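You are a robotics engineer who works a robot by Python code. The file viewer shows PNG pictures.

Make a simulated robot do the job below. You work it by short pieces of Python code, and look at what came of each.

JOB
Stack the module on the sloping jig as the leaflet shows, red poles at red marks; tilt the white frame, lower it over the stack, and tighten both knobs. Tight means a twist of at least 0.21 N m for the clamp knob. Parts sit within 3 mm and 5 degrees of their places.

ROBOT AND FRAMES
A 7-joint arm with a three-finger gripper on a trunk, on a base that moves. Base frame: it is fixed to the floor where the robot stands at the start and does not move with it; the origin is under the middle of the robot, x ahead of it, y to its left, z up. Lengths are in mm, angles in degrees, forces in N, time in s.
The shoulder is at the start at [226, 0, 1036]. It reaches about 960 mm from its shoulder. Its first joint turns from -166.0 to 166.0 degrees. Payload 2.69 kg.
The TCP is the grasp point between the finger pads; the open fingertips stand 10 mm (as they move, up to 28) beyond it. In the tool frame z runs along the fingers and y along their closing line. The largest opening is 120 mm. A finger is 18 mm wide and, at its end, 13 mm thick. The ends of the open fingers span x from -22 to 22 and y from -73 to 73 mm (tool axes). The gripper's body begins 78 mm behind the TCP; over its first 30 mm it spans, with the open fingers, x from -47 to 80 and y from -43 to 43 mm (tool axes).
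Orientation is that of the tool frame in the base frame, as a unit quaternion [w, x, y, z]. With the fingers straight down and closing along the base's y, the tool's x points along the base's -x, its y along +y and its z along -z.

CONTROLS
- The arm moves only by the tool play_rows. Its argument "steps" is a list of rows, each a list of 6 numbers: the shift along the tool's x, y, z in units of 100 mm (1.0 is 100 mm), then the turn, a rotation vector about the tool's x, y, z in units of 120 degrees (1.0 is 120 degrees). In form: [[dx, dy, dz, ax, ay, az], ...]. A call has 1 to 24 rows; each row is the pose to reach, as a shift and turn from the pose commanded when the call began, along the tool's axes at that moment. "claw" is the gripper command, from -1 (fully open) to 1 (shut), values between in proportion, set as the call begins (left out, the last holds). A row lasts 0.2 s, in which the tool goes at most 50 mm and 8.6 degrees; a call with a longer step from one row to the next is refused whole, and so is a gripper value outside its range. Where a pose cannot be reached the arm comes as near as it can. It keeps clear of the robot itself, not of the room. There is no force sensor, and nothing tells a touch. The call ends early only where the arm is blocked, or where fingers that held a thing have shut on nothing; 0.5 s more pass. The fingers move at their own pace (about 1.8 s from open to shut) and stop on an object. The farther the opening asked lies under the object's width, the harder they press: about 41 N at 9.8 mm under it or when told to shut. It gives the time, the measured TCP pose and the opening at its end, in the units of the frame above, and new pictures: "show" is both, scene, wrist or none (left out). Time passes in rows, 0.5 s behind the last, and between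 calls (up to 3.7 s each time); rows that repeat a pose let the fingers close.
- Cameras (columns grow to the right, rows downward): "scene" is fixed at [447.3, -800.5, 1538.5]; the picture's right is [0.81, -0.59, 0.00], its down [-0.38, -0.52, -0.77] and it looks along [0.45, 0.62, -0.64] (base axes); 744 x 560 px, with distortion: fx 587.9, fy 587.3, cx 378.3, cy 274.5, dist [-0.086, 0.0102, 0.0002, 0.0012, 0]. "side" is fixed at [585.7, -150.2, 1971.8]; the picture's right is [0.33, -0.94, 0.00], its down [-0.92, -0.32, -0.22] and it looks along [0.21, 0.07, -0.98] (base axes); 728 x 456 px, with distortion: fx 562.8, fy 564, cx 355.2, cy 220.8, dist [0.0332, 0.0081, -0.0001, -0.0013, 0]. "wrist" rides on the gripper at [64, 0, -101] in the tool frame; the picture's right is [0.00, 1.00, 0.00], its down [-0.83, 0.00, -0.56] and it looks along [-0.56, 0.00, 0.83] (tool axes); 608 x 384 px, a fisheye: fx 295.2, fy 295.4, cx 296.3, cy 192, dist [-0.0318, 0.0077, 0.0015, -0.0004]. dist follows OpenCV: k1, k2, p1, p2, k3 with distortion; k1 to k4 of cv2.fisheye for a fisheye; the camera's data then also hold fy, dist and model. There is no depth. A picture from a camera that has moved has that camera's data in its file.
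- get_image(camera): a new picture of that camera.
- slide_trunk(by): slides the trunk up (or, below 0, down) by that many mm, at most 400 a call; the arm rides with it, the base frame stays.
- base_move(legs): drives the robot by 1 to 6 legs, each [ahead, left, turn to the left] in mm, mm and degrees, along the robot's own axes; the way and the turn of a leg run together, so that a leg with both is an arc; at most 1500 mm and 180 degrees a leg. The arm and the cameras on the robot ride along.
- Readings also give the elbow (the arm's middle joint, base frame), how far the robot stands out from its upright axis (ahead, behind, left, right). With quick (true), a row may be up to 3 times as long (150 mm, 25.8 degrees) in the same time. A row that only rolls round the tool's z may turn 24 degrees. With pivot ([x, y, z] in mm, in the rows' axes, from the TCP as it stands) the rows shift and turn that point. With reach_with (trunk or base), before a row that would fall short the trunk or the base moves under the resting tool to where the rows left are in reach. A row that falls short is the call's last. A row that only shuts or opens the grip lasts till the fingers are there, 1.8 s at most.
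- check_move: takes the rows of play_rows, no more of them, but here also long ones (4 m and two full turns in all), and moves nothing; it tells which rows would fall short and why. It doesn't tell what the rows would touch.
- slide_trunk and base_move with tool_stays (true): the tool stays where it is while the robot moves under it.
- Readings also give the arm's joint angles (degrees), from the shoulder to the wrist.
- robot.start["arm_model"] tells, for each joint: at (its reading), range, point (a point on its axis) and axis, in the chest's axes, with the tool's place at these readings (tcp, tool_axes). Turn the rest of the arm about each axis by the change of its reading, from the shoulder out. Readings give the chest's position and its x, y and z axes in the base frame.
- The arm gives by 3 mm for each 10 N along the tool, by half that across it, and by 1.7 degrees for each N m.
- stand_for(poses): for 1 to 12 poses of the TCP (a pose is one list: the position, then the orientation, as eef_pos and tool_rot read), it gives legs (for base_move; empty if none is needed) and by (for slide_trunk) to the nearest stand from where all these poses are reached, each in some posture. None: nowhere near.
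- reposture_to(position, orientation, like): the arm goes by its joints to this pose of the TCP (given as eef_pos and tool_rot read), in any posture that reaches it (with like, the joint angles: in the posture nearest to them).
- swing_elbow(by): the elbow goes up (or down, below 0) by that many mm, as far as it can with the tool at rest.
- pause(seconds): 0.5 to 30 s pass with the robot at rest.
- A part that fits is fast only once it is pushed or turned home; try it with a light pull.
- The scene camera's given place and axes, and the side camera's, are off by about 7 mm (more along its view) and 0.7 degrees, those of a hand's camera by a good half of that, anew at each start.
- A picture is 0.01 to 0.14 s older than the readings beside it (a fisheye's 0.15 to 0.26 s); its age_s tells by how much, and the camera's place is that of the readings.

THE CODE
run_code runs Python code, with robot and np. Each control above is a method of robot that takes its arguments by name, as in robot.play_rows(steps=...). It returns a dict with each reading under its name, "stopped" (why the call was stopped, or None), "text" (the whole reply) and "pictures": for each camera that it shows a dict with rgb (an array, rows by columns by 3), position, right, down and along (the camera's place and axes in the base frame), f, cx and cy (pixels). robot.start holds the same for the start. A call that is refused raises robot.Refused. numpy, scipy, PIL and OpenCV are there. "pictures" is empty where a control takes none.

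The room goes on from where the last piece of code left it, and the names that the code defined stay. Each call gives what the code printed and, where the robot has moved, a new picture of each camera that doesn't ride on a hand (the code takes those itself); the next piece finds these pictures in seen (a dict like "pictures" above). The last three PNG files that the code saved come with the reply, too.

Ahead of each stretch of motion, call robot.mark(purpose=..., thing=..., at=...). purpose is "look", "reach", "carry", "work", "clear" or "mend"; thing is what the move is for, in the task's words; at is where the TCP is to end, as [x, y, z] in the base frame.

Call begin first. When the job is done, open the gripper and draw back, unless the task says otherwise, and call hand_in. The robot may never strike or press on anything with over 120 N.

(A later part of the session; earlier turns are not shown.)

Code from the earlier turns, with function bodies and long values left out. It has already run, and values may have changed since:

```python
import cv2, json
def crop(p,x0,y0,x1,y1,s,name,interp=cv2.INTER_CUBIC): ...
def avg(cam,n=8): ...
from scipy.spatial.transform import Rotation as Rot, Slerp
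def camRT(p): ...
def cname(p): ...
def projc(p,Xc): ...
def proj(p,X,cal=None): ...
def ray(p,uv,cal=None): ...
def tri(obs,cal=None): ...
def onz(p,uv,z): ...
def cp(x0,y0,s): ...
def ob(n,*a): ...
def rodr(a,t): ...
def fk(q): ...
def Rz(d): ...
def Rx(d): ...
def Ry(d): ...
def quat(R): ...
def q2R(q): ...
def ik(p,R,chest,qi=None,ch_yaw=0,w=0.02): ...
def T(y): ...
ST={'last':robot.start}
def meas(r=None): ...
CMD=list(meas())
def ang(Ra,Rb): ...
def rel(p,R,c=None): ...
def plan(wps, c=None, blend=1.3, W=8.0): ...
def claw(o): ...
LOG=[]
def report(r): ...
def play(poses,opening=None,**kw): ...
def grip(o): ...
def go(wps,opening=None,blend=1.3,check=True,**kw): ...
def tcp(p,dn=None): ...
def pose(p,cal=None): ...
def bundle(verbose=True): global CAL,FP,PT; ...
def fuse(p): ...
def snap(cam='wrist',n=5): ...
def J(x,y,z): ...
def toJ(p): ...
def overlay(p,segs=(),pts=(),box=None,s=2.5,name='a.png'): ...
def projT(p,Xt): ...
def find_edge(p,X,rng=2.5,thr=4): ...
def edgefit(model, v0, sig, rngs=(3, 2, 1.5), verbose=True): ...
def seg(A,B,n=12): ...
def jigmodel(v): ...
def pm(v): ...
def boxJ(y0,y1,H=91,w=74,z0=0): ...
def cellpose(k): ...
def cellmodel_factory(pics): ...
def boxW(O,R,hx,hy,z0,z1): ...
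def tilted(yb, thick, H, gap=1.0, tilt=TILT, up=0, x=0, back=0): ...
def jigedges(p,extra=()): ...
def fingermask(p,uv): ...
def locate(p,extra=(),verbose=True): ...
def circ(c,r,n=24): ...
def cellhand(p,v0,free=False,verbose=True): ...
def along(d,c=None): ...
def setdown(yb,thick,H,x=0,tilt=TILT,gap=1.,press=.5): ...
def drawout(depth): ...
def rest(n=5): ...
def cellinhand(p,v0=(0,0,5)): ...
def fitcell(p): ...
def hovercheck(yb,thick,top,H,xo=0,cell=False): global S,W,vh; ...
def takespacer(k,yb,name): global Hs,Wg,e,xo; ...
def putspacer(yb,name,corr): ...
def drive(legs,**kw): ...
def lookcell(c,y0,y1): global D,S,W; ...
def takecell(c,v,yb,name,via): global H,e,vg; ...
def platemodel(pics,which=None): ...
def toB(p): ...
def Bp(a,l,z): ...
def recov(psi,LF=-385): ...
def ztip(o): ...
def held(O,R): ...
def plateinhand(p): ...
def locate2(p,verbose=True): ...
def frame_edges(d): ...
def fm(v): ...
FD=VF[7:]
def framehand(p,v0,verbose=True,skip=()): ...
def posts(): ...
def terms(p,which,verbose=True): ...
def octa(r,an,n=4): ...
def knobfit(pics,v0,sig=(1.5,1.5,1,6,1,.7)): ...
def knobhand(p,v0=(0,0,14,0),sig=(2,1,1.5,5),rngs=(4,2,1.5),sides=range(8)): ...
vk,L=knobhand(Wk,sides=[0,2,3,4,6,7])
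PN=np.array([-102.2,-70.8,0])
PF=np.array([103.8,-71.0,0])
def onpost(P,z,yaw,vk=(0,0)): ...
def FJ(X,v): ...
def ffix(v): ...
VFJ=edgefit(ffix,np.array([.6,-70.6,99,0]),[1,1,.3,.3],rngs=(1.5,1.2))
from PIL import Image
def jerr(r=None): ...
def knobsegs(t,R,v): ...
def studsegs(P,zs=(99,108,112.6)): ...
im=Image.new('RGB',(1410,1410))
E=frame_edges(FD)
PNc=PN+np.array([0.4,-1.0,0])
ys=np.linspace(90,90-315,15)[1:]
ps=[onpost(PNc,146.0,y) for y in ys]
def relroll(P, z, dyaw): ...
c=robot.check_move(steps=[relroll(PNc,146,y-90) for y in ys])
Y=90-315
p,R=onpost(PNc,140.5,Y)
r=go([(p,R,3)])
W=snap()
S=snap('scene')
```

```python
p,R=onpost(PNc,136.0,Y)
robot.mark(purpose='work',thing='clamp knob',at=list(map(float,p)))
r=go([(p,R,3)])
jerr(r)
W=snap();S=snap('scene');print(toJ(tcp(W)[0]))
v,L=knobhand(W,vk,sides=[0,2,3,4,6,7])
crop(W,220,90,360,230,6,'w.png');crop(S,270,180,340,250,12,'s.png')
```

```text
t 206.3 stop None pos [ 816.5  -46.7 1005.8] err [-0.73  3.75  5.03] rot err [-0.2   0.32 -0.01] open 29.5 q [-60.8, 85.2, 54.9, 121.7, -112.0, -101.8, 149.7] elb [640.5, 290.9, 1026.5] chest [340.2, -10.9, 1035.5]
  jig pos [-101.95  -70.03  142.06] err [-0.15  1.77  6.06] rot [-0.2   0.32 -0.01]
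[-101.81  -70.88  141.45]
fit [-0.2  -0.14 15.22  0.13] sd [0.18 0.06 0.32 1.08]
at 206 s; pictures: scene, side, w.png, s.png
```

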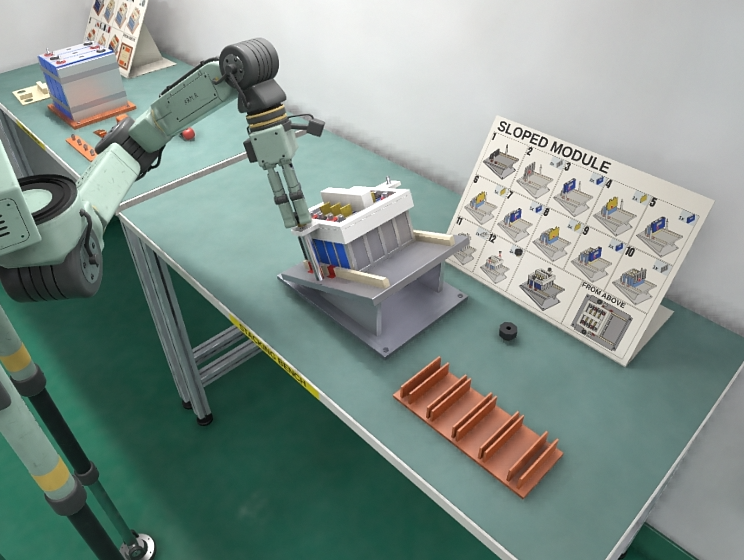

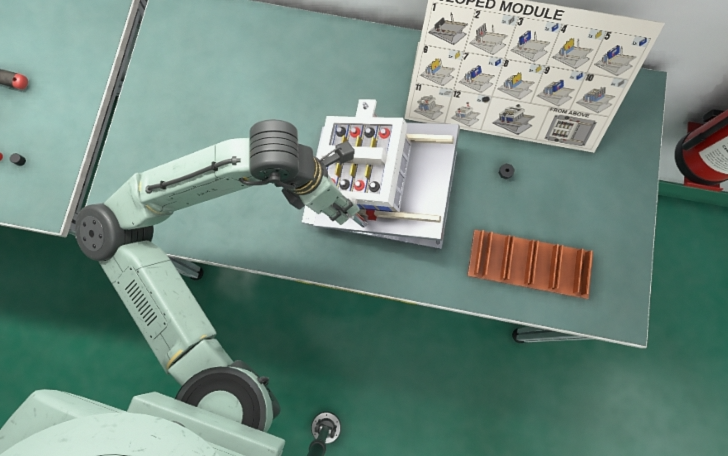

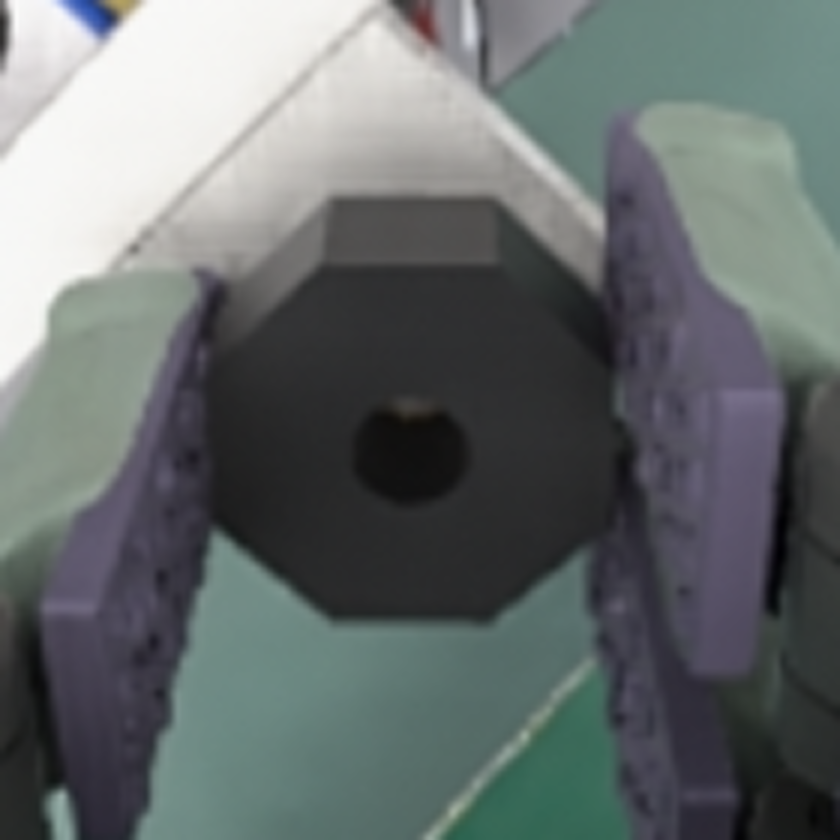

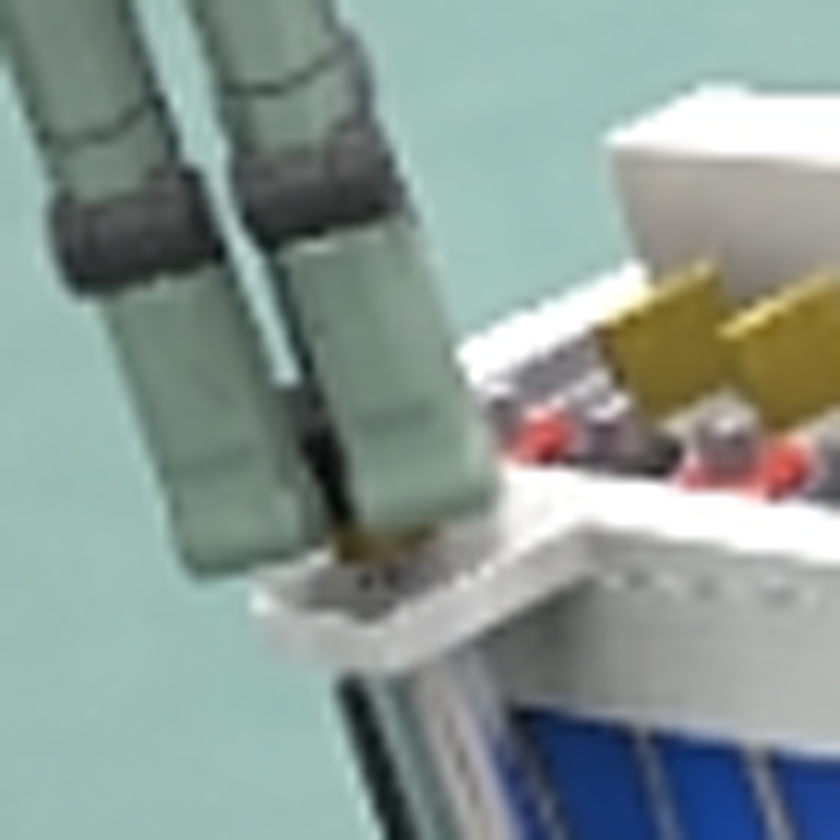

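```python
def roll(P,z0,z1,y0,y1,opening=None,pre=0,step=22.6):
    n=int(np.ceil(abs(y1-y0)/step));ys=np.r_[[y0]*pre,np.linspace(y0,y1,n+1)[1:]];zs=np.r_[[z0]*pre,np.linspace(z0,z1,n)] if n>1 else np.r_[[z0]*pre,z1]
    c=robot.check_move(steps=[relroll(P,z,y-y0) for y,z in zip(ys,zs)])
    if not c['text'].startswith('every row'): raise RuntimeError(c['text'])
    r=play([onpost(P,z,y) for y,z in zip(ys,zs)],opening);jerr(r);return r
PNc=np.array([-101.9,-71.4,0])
robot.mark(purpose='reach',thing='clamp knob',at=list(map(float,J(PNc[0],PNc[1],140.5))))
r=roll(PNc,140.5,140.5,Y,90,opening=42,pre=2);Y=90
W=snap();S=snap('scene');print(toJ(tcp(W)[0]))
v,L=knobhand(W,vk,sig=(2,2,1.5,8))
overlay(W,[x[2] for x in L],[],(220,90,360,230),6,'w.png');crop(S,270,180,340,250,12,'s.png')
```

```text
t 210.0 stop None pos [ 816.3  -47.6 1004.6] err [-0.53  0.91 -0.23] rot err [ 0.1   0.12 -0.  ] open 41.8 q [-74.7, 111.7, 70.0, 122.0, -129.0, -75.9, -150.2] elb [560.5, 299.3, 1179.9] chest [340.4, -10.7, 1036.6]
  jig pos [-102.28  -70.4   140.63] err [-0.38  1.    0.13] rot [ 0.1   0.12 -0.  ]
[-101.37  -71.1   140.1 ]
fit [ 0.01 -0.04 14.38 -1.77] sd [0.15 0.04 0.27 0.89]
at 210 s; pictures: scene, side, w.png, s.png
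```

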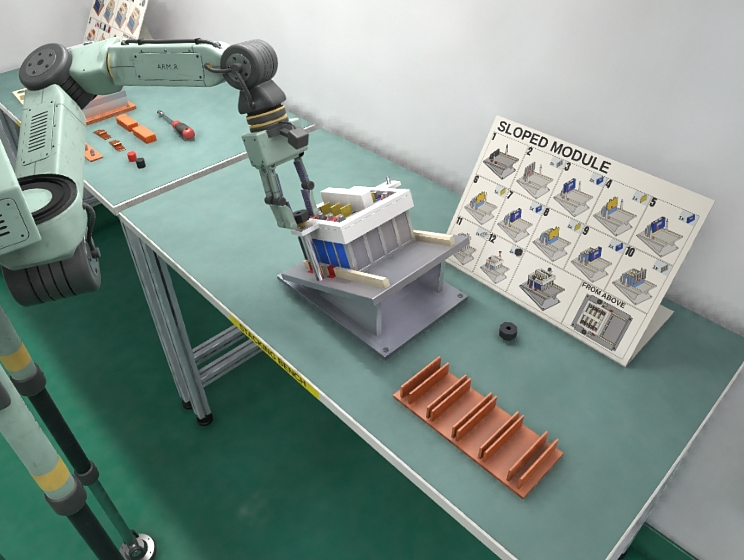

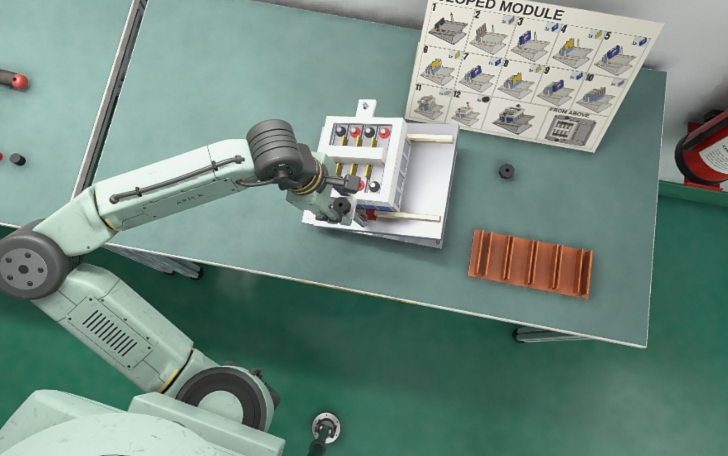

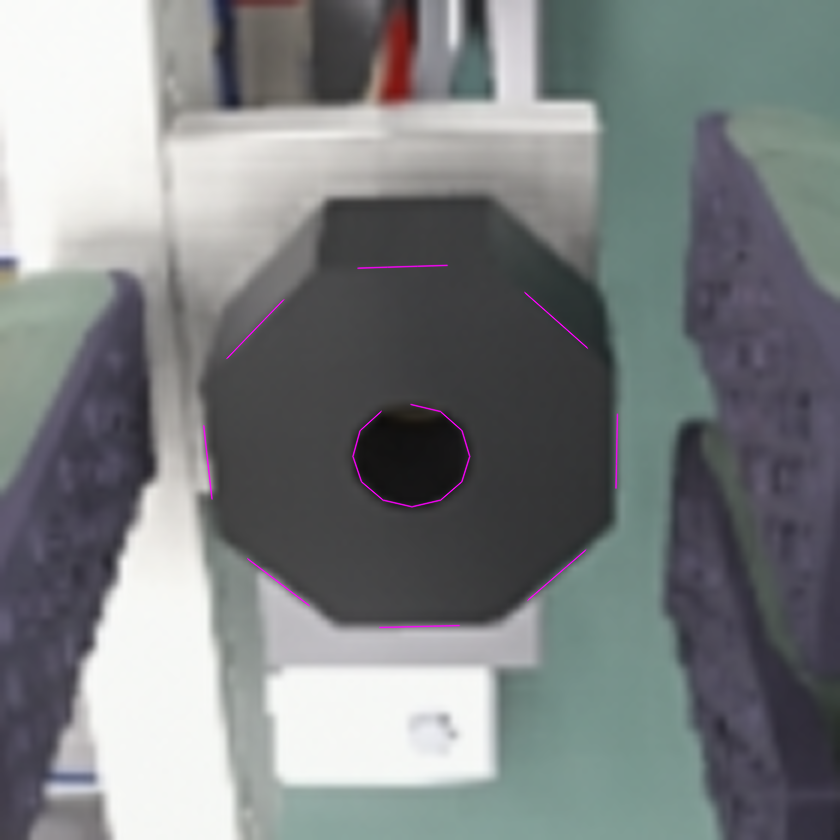

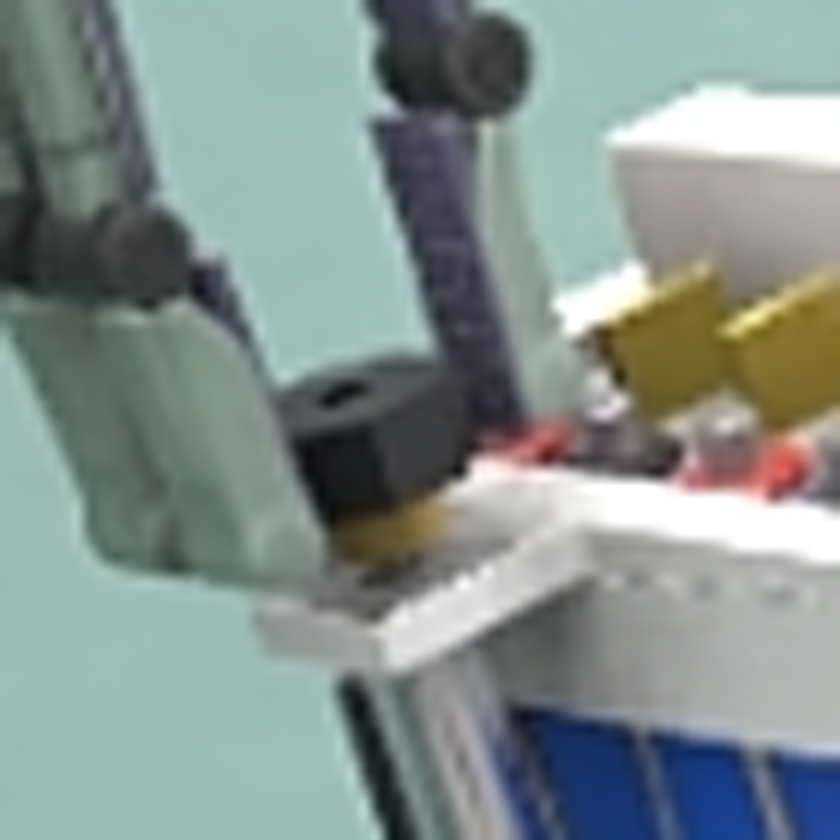

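```python
def kstate(tag='',sides=[0,2,3,4,6,7],box=(270,180,340,250),v0=None):
    global W,S,v
    W=snap();S=snap('scene');t,R=tcp(W)
    v,L=knobhand(W,vk if v0 is None else v0,sig=(2,2,2,8),sides=sides)
    print(tag,'tcp',toJ(t).round(2),'knob top',toJ(t+R@v[:3]).round(2),'angle',round(v[3],2))
    overlay(W,[x[2] for x in L],[],(220,90,360,230),6,'w.png');crop(S,*box,12,'s.png')
    LOG.append((tag,W,S,v))
LOG=[('open0',W,S,v)]
robot.mark(purpose='work',thing='clamp knob',at=list(map(float,J(PNc[0],PNc[1],137))))
r=grip(24.5);jerr(r)
r=roll(PNc,138,137,90,-225);Y=-225
kstate('stroke1')
```

```text
t 210.7 stop None pos [ 816.1  -47.5 1004.4] err [-0.73  1.01 -0.43] rot err [0.01 0.05 0.06] open 29.9 q [-74.7, 111.7, 70.0, 122.0, -129.1, -75.9, -150.2] elb [560.5, 299.3, 1179.9] chest [340.3, -10.7, 1036.6]
  jig pos [-102.47  -70.21  140.49] err [-0.57  1.19 -0.01] rot [0.01 0.05 0.06]
Traceback (most recent call last):
  File "code84", line 11, in <module>
    r=roll(PNc,138,137,90,-225);Y=-225
  File "code83", line 5, in roll
    r=play([onpost(P,z,y) for y,z in zip(ys,zs)],opening);jerr(r);return r
  File "code10", line 31, in play
    r=robot.play_rows(steps=rows,**kw)
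Refused: row 1 steps farther than a row can; nothing moved
at 211 s; pictures: scene, side
```

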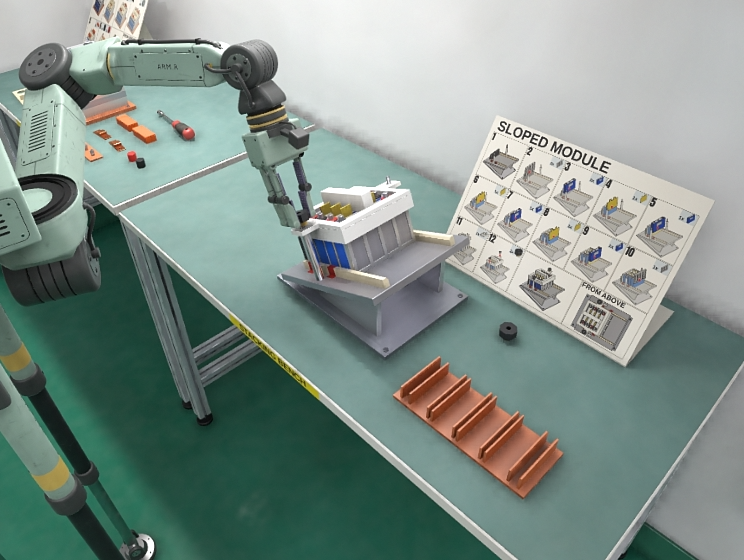

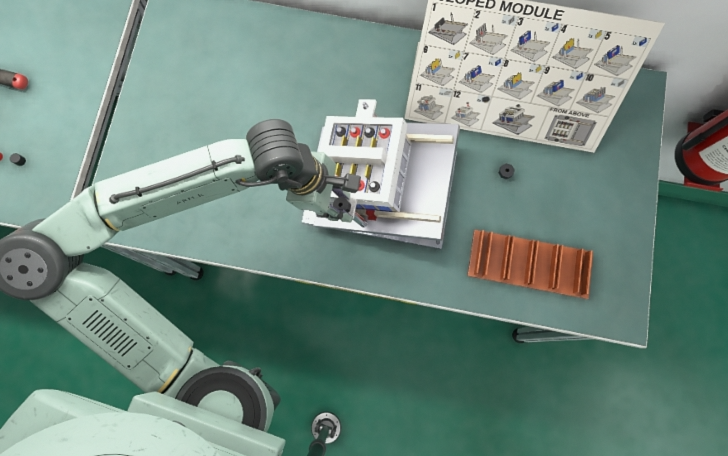

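```python
def roll(P,z0,z1,y0,y1,opening=None,pre=0,step=22.6):
    n=int(np.ceil(abs(y1-y0)/step));ys=np.r_[[y0]*pre,np.linspace(y0,y1,n+1)[1:]];zs=np.r_[[z0]*pre,np.linspace(z0,z1,n)] if n>1 else np.r_[[z0]*pre,z1]
    prev=toJ(CMD[0]);Q=[]
    for i,z in enumerate(zs):
        d=np.r_[P[:2],z]-prev;lim=1.5 if (i>=pre and abs(y1-y0)/n>8.4) else 10
        prev=prev+d*min(1,lim/max(1e-9,np.linalg.norm(d)));Q.append(prev)
    c=robot.check_move(steps=[relroll(q,q[2],y-y0) for y,q in zip(ys,Q)])
    if not c['text'].startswith('every row'): raise RuntimeError(c['text'])
    r=play([onpost(q,q[2],y) for y,q in zip(ys,Q)],opening);jerr(r);return r
robot.mark(purpose='work',thing='clamp knob',at=list(map(float,J(PNc[0],PNc[1],137))))
r=roll(PNc,138,137,90,-225);Y=-225
kstate('stroke1')
```

```text
t 213.9 stop None pos [ 815.9  -48.8 1002.3] err [-1.12  0.94  0.74] rot err [-0.21 -0.08  0.15] open 29.9 q [-60.8, 84.8, 55.3, 122.0, -111.6, -101.8, 150.0] elb [641.7, 291.1, 1023.6] chest [340.9, -10.2, 1037.7]
  jig pos [-102.86  -70.64  138.08] err [-0.96  0.76  1.08] rot [-0.21 -0.08  0.15]
fit [ 0.4  -0.09 13.49 -0.33] sd [0.17 0.06 0.31 1.08]
stroke1 tcp [-102.01  -71.26  138.47] knob top [-101.71  -71.5   124.98] angle -0.33
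at 214 s; pictures: scene, side, w.png, s.png
```

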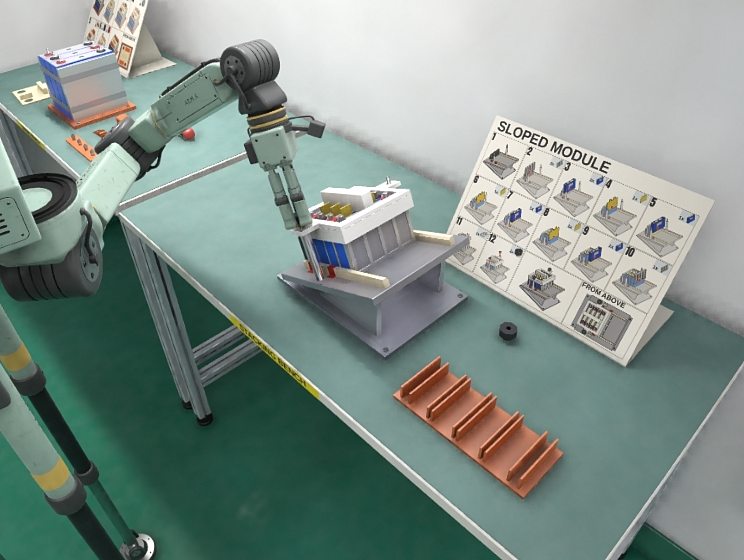

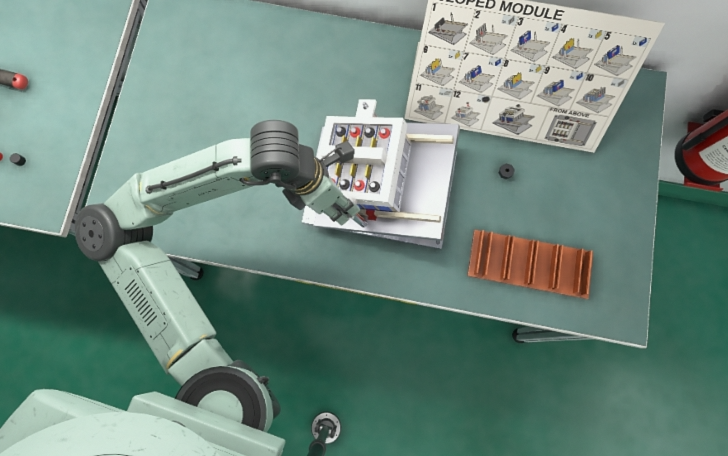

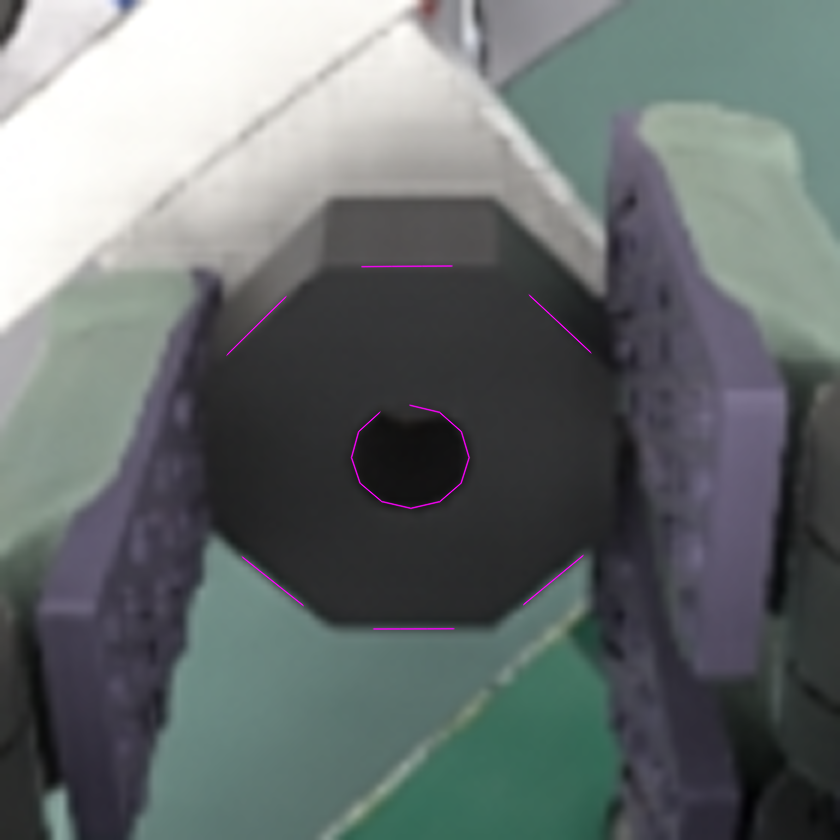

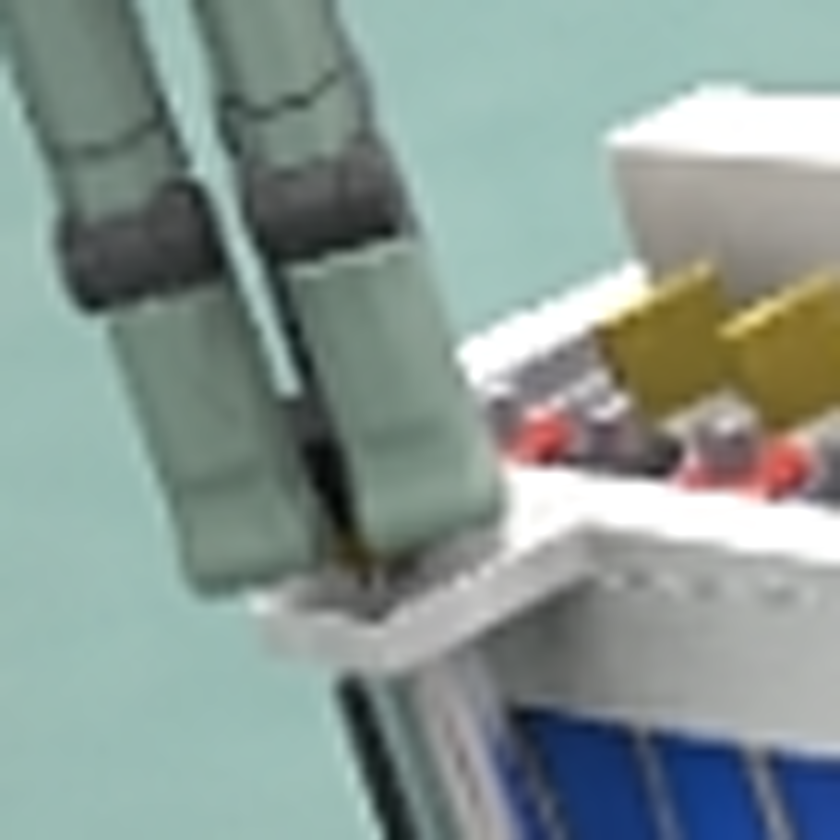

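```python
robot.mark(purpose='reach',thing='clamp knob',at=list(map(float,J(PNc[0],PNc[1],138))))
r=roll(PNc,138,138,Y,90,opening=42,pre=2);Y=90
kstate('open1',sides=range(8))
a=LOG[0][2];crop(a,285,205,325,245,16,'a.png');crop(S,285,205,325,245,16,'b.png')
im=Image.new('RGB',(1285,640));im.paste(Image.open('a.png'),(0,0));im.paste(Image.open('b.png'),(645,0));im.save('s.png')
Image.open('w.png').save('w2.png')
```

```text
t 218.0 stop None pos [ 816.3  -49.3 1002.1] err [-0.66  0.09 -0.4 ] rot err [-0.09 -0.14 -0.2 ] open 41.8 q [-74.5, 112.0, 70.4, 121.9, -129.2, -75.7, -150.3] elb [559.1, 297.2, 1182.4] chest [339.3, -9.8, 1037.7]
  jig pos [-102.54  -71.08  137.7 ] err [-0.64  0.32 -0.3 ] rot [-0.09 -0.14 -0.2 ]
fit [-0.24 -0.01 13.67 -1.35] sd [0.15 0.04 0.27 0.92]
open1 tcp [-102.23  -72.39  137.63] knob top [-102.24  -72.13  123.96] angle -1.35
at 218 s; pictures: scene, side, b.png, s.png, w2.png
```

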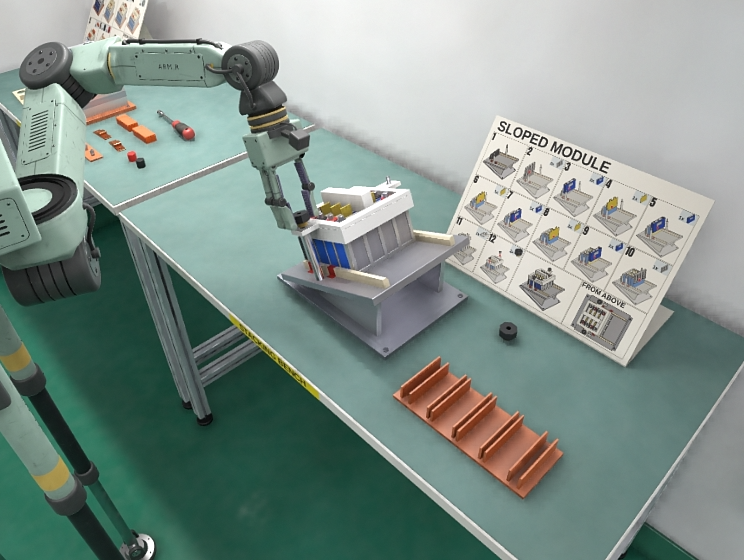

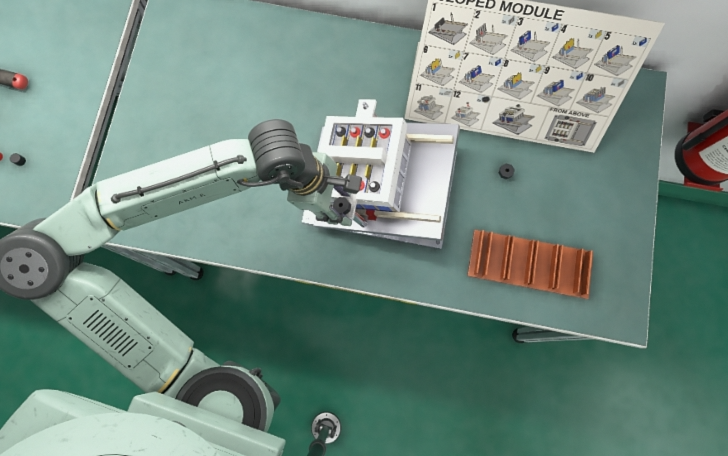

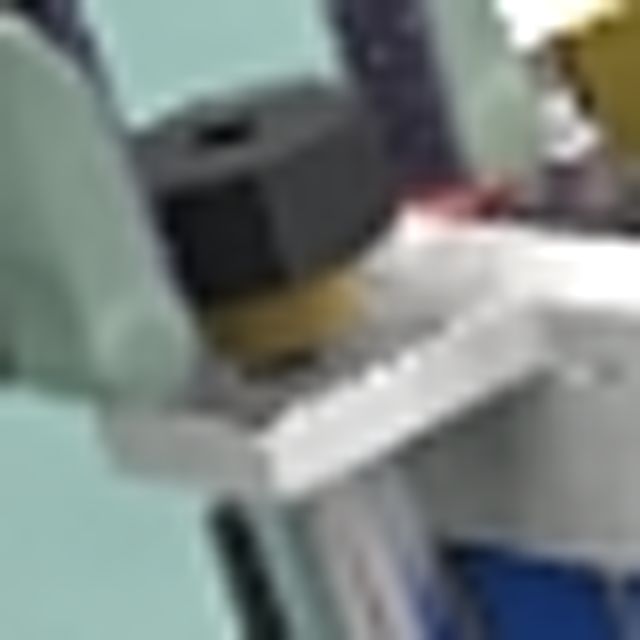

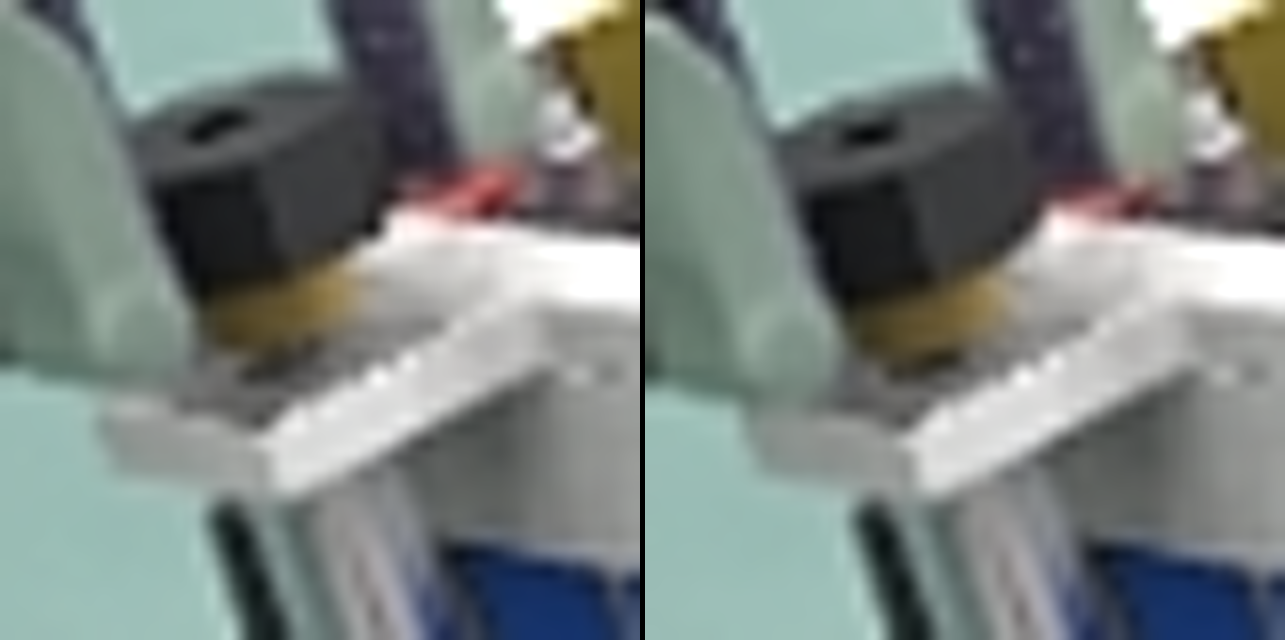

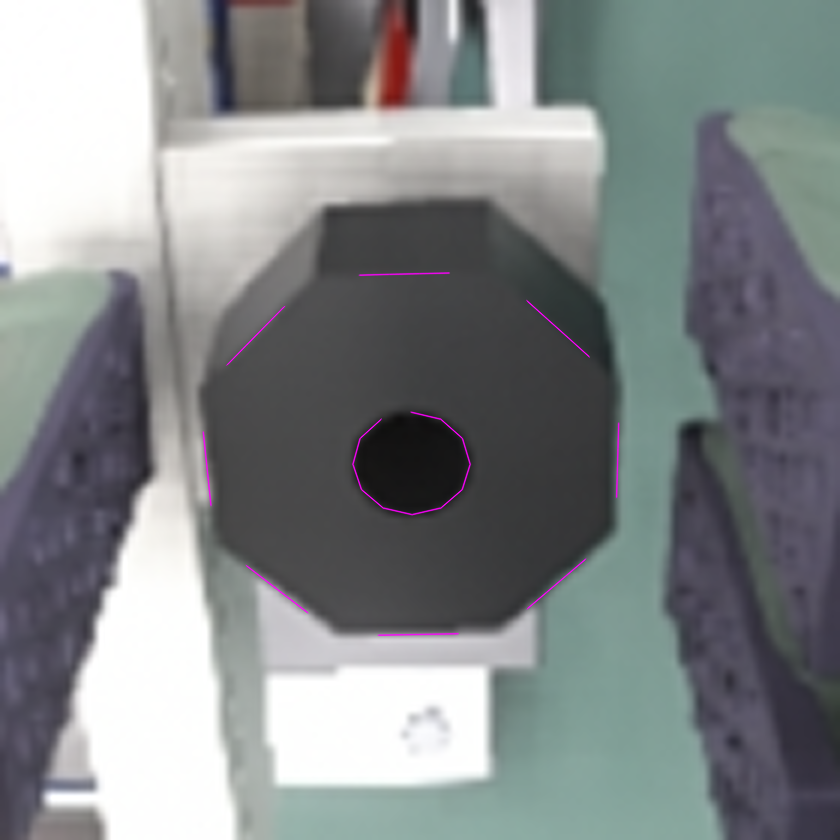

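```python
robot.mark(purpose='work',thing='clamp knob',at=list(map(float,J(PNc[0],PNc[1],136.3))))
r=grip(24.5);jerr(r)
r=roll(PNc,137.5,136.3,90,-225);Y=-225
kstate('stroke2')
e,a=jerr(r)
if abs(a[2])<0.5 and abs(v[3])<3 and r['opening']<30.3:
    robot.mark(purpose='reach',thing='clamp knob',at=list(map(float,J(PNc[0],PNc[1],136.3))))
    r=roll(PNc,136.3,136.3,Y,90,opening=42,pre=2);Y=90
    kstate('open2',sides=range(8))
def strip(tags,box=(285,205,325,245),s=12,name='s.png'):
    ims=[cv2.resize(np.ascontiguousarray(l[2]['rgb'][box[1]:box[3],box[0]:box[2]]),None,fx=s,fy=s,interpolation=cv2.INTER_CUBIC) for l in LOG if l[0] in tags]
    Image.fromarray(np.hstack(ims)).save(name)
strip(['open0','open1','open2'])
```

```text
t 218.8 stop None pos [ 816.4  -49.1 1002. ] err [-0.56  0.29 -0.5 ] rot err [-0.03 -0.04 -0.12] open 29.5 q [-74.6, 111.9, 70.3, 122.0, -129.2, -75.7, -150.2] elb [557.9, 298.0, 1183.9] chest [339.3, -9.8, 1037.7]
  jig pos [-102.41  -70.88  137.67] err [-0.51  0.52 -0.33] rot [-0.03 -0.04 -0.12]
t 222.1 stop None pos [ 815.6  -48.5 1002.4] err [-1.46  1.49  1.49] rot err [-0.01  0.19  0.33] open 29.5 q [-61.1, 85.0, 55.5, 122.3, -111.5, -101.3, 150.1] elb [639.8, 287.9, 1024.6] chest [339.2, -9.8, 1037.9]
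  jig pos [-103.11  -70.35  138.3 ] err [-1.21  1.05  2.  ] rot [-0.01  0.19  0.33]
fit [-0.26 -0.18 13.47  0.12] sd [0.17 0.05 0.3  1.05]
stroke2 tcp [-102.21  -70.77  137.49] knob top [-102.24  -70.5   124.02] angle 0.12
  jig pos [-103.11  -70.35  138.3 ] err [-1.21  1.05  2.  ] rot [-0.01  0.19  0.33]
t 226.0 stop None pos [ 817.5  -49.9 1001.3] err [0.44 0.09 0.39] rot err [ 0.08 -0.28 -0.17] open 41.8 q [-74.6, 112.5, 70.8, 122.1, -129.2, -75.1, -150.0] elb [560.4, 298.6, 1187.7] chest [339.4, -9.8, 1037.8]
  jig pos [-101.45  -71.52  136.67] err [ 0.45 -0.12  0.37] rot [ 0.08 -0.28 -0.17]
fit [ 0.22 -0.33 12.81 -1.05] sd [0.14 0.04 0.26 0.88]
open2 tcp [-101.15  -71.53  136.29] knob top [-100.82  -71.7   123.48] angle -1.05
Traceback (most recent call last):
  File "code87", line 13, in <module>
    strip(['open0','open1','open2'])
    ~~~~~^^^^^^^^^^^^^^^^^^^^^^^^^^^
  File "code87", line 11, in strip
    ims=[cv2.resize(np.ascontiguousarray(l[2]['rgb'][box[1]:box[3],box[0]:box[2]]),None,fx=s,fy=s,interpolation=cv2.INTER_CUBIC) for l in LOG if l[0] in tags]
                                                                                                                                                 ^^^^^^^^^^^^
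ValueError: The truth value of an array with more than one element is ambiguous. Use a.any() or a.all()
at 226 s; pictures: scene, side, w.png, s.png
```

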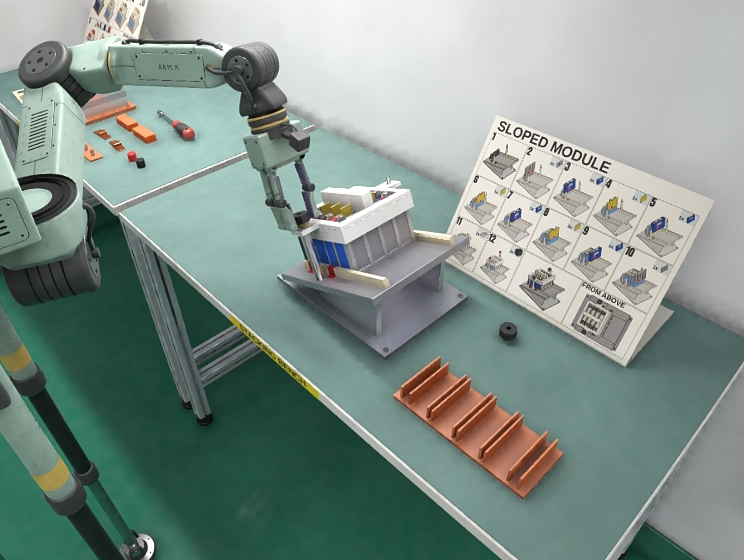

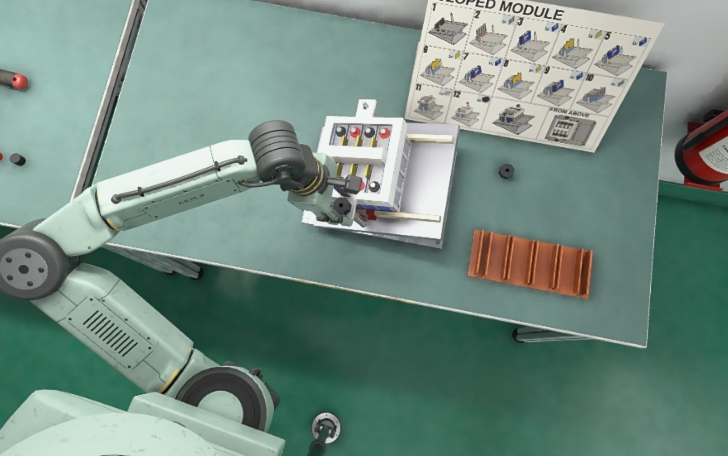

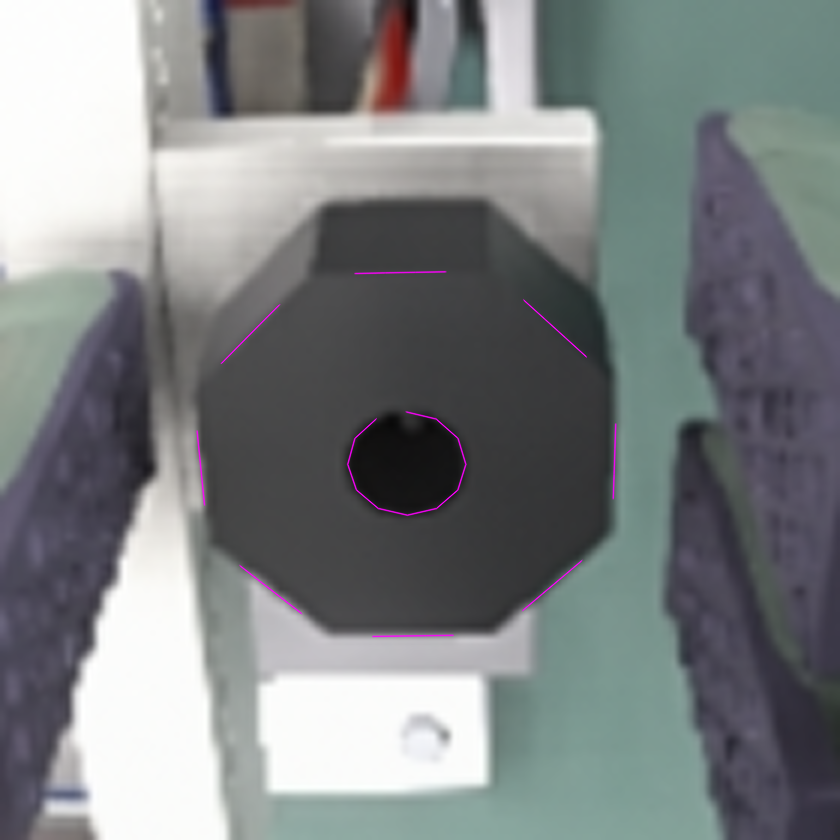

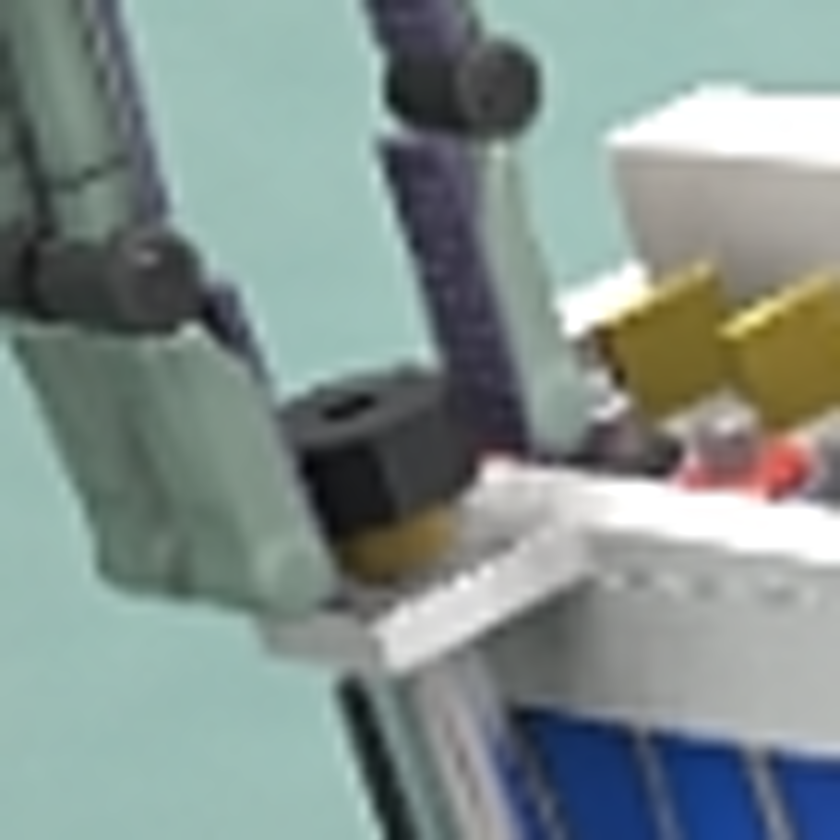

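```python
KLOG=[l for l in LOG if isinstance(l[0],str)];LOG[:]=[l for l in LOG if not isinstance(l[0],str)]
def kstate(tag='',sides=[0,2,3,4,6,7],box=(270,180,340,250),v0=None):
    global W,S,v
    W=snap();S=snap('scene');t,R=tcp(W)
    v,L=knobhand(W,vk if v0 is None else v0,sig=(2,2,2,8),sides=sides)
    print(tag,'tcp',toJ(t).round(2),'knob top',toJ(t+R@v[:3]).round(2),'angle',round(v[3],2))
    overlay(W,[x[2] for x in L],[],(220,90,360,230),6,'w.png');crop(S,*box,12,'s.png')
    KLOG.append((tag,W,S,v))
def strip(tags,box=(285,205,325,245),s=12,name='s.png'):
    ims=[cv2.resize(np.ascontiguousarray(l[2]['rgb'][box[1]:box[3],box[0]:box[2]]),None,fx=s,fy=s,interpolation=cv2.INTER_CUBIC) for l in KLOG if l[0] in tags]
    Image.fromarray(np.hstack(ims)).save(name)
strip(['open0','open1','open2'])
S=snap('scene',n=12)
JJ=lambda X:np.array([J(*x) for x in X])
overlay(S,[FJ(X,VFJ) for k,X in E.items() if k.startswith('ear')]+[JJ(circ((-101.9,-71.5,99.15),9,24)),JJ(circ((-101.9,-71.5,123.6),4.2,24))]+[JJ(np.r_[-101.9,-71.5,123.6]+X) for X in octa(16,22.5)],[],(285,205,325,245),22,'a.png')
```

```text
at 226 s; pictures: s.png, a.png
```

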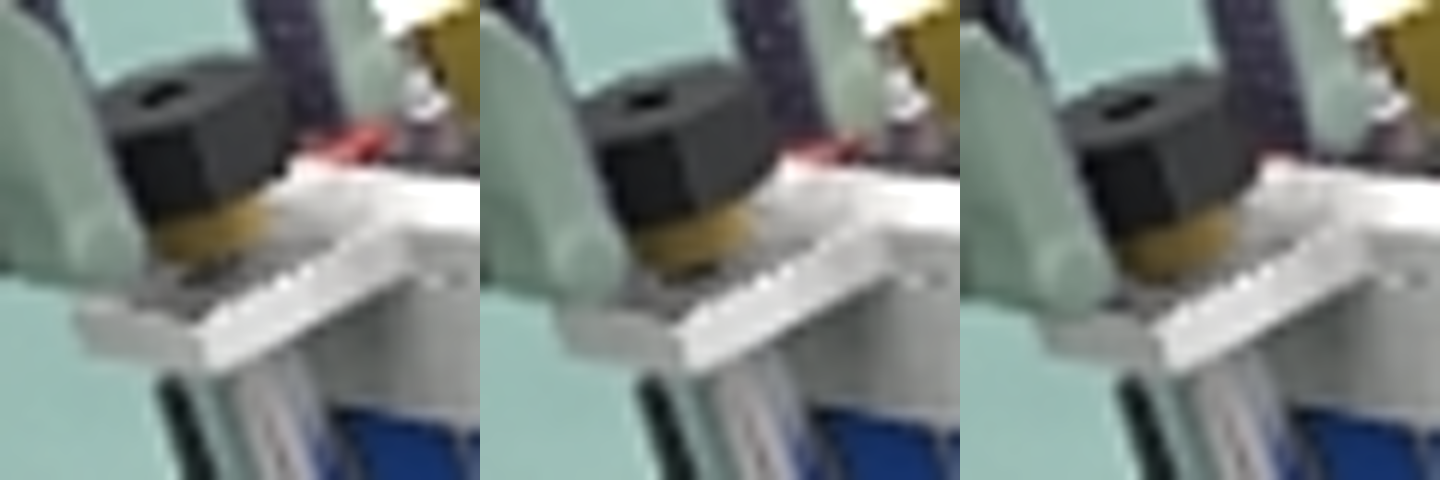

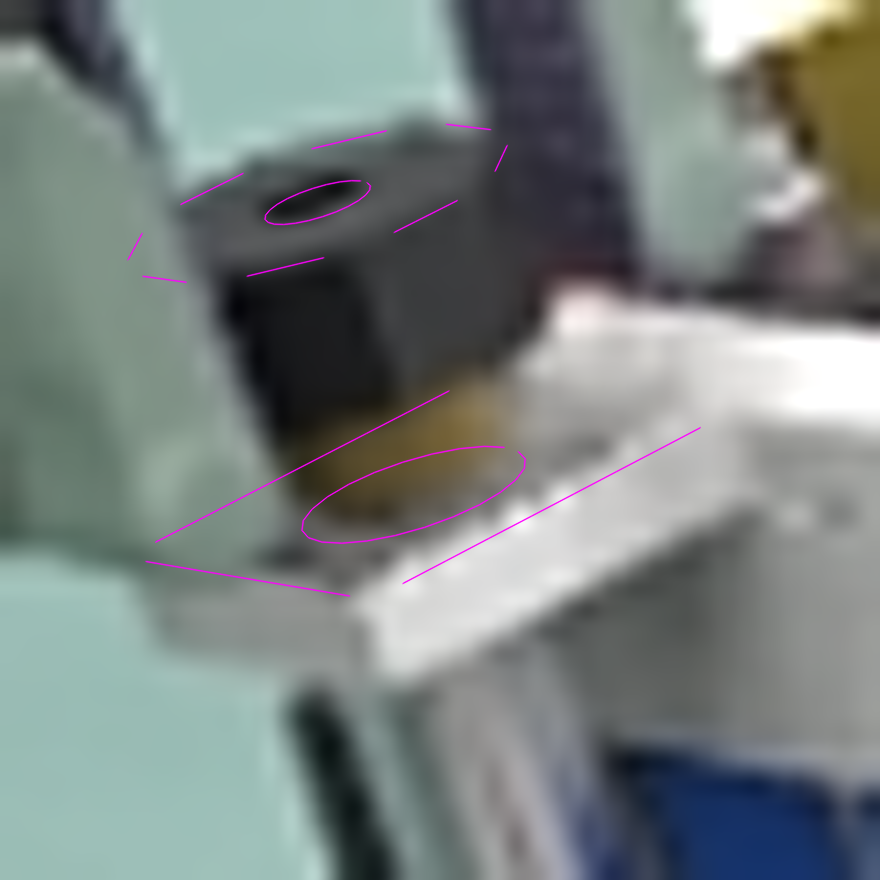

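```python
def twist(tag=''):
    global W,v
    W=snap(n=3);t,R=tcp(W);a=np.degrees(Rot.from_matrix(CMD[1].T@R).as_rotvec())
    v,L=knobhand(W,v*[1,1,1,0],sig=(2,2,2,8),sides=[0,2,3,4,6,7])
    print('>>',tag,'lag',round(-a[2],2),'knob angle in hand',round(v[3],2),'open',ST['last']['opening'],'top',toJ(t+R@v[:3]).round(2))
    KLOG.append((tag,W,None,v))
    overlay(W,[x[2] for x in L],[],(220,90,360,230),6,'w.png')
    return -a[2],v[3]
robot.mark(purpose='work',thing='clamp knob',at=list(map(float,J(PNc[0],PNc[1],135))))
r=grip(24.5);jerr(r)
Y=90;z=136.2
for d in (225,45,45):
    z1=z-d/360*1.25
    r=roll(PNc,z,z1,Y,Y-d);Y-=d;z=z1
    lag,an=twist(f's3 {Y}')
    if lag>0.25 or an<-2.5: break
print(Y)
```

```text
t 226.7 stop None pos [ 817.   -49.7 1001.2] err [-0.06  0.29  0.29] rot err [0.26 0.13 0.03] open 29.6 q [-74.9, 112.2, 70.7, 122.4, -129.1, -74.8, -149.9] elb [556.9, 299.6, 1183.9] chest [339.3, -9.8, 1037.8]
  jig pos [-101.91  -71.23  136.68] err [-0.01  0.17  0.38] rot [0.26 0.13 0.03]
t 229.2 stop None pos [817.1 -50.3 999.8] err [-0.01 -0.   -0.29] rot err [-0.2  -0.26  0.35] open 29.6 q [-63.1, 87.5, 57.9, 122.5, -113.0, -97.8, 61.6] elb [630.9, 296.2, 1043.4] chest [340.4, -10.2, 1039.3]
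  jig pos [-101.91  -71.3   135.15] err [-0.01  0.1  -0.27] rot [-0.2  -0.26  0.35]
fit [ 0.42 -0.14 12.13 -0.29] sd [0.19 0.06 0.33 1.1 ]
>> s3 -135 lag -0.22 knob angle in hand -0.29 open 29.6 top [-101.29  -71.23  123.08]
t 230.0 stop None pos [816.8 -50.  999.5] err [-0.31  0.35 -0.44] rot err [-0.16  0.02  0.52] open 29.6 q [-62.1, 86.3, 56.7, 122.4, -112.4, -99.6, 106.1] elb [634.0, 293.2, 1033.5] chest [340.2, -9.9, 1036.5]
  jig pos [-102.16  -70.87  134.99] err [-0.26  0.53 -0.27] rot [-0.16  0.02  0.52]
fit [ 0.4  -0.12 12.21 -0.48] sd [0.17 0.05 0.3  1.04]
>> s3 -180 lag -0.41 knob angle in hand -0.48 open 29.6 top [-101.71  -71.48  122.43]
t 230.7 stop None pos [815.8 -49.5 999.5] err [-1.32  0.91 -0.29] rot err [-0.08 -0.02  0.29] open 29.6 q [-60.4, 83.8, 55.2, 122.3, -110.9, -102.3, 149.9] elb [645.2, 288.8, 1017.2] chest [340.2, -10.8, 1037.9]
  jig pos [-103.07  -70.27  135.22] err [-1.17  1.13  0.12] rot [-0.08 -0.02  0.29]
fit [ 0.32 -0.13 12.35 -0.43] sd [0.17 0.06 0.3  1.09]
>> s3 -225 lag -0.17 knob angle in hand -0.43 open 29.6 top [-101.83  -71.3   122.82]
-225
at 231 s; pictures: scene, side, w.png
```

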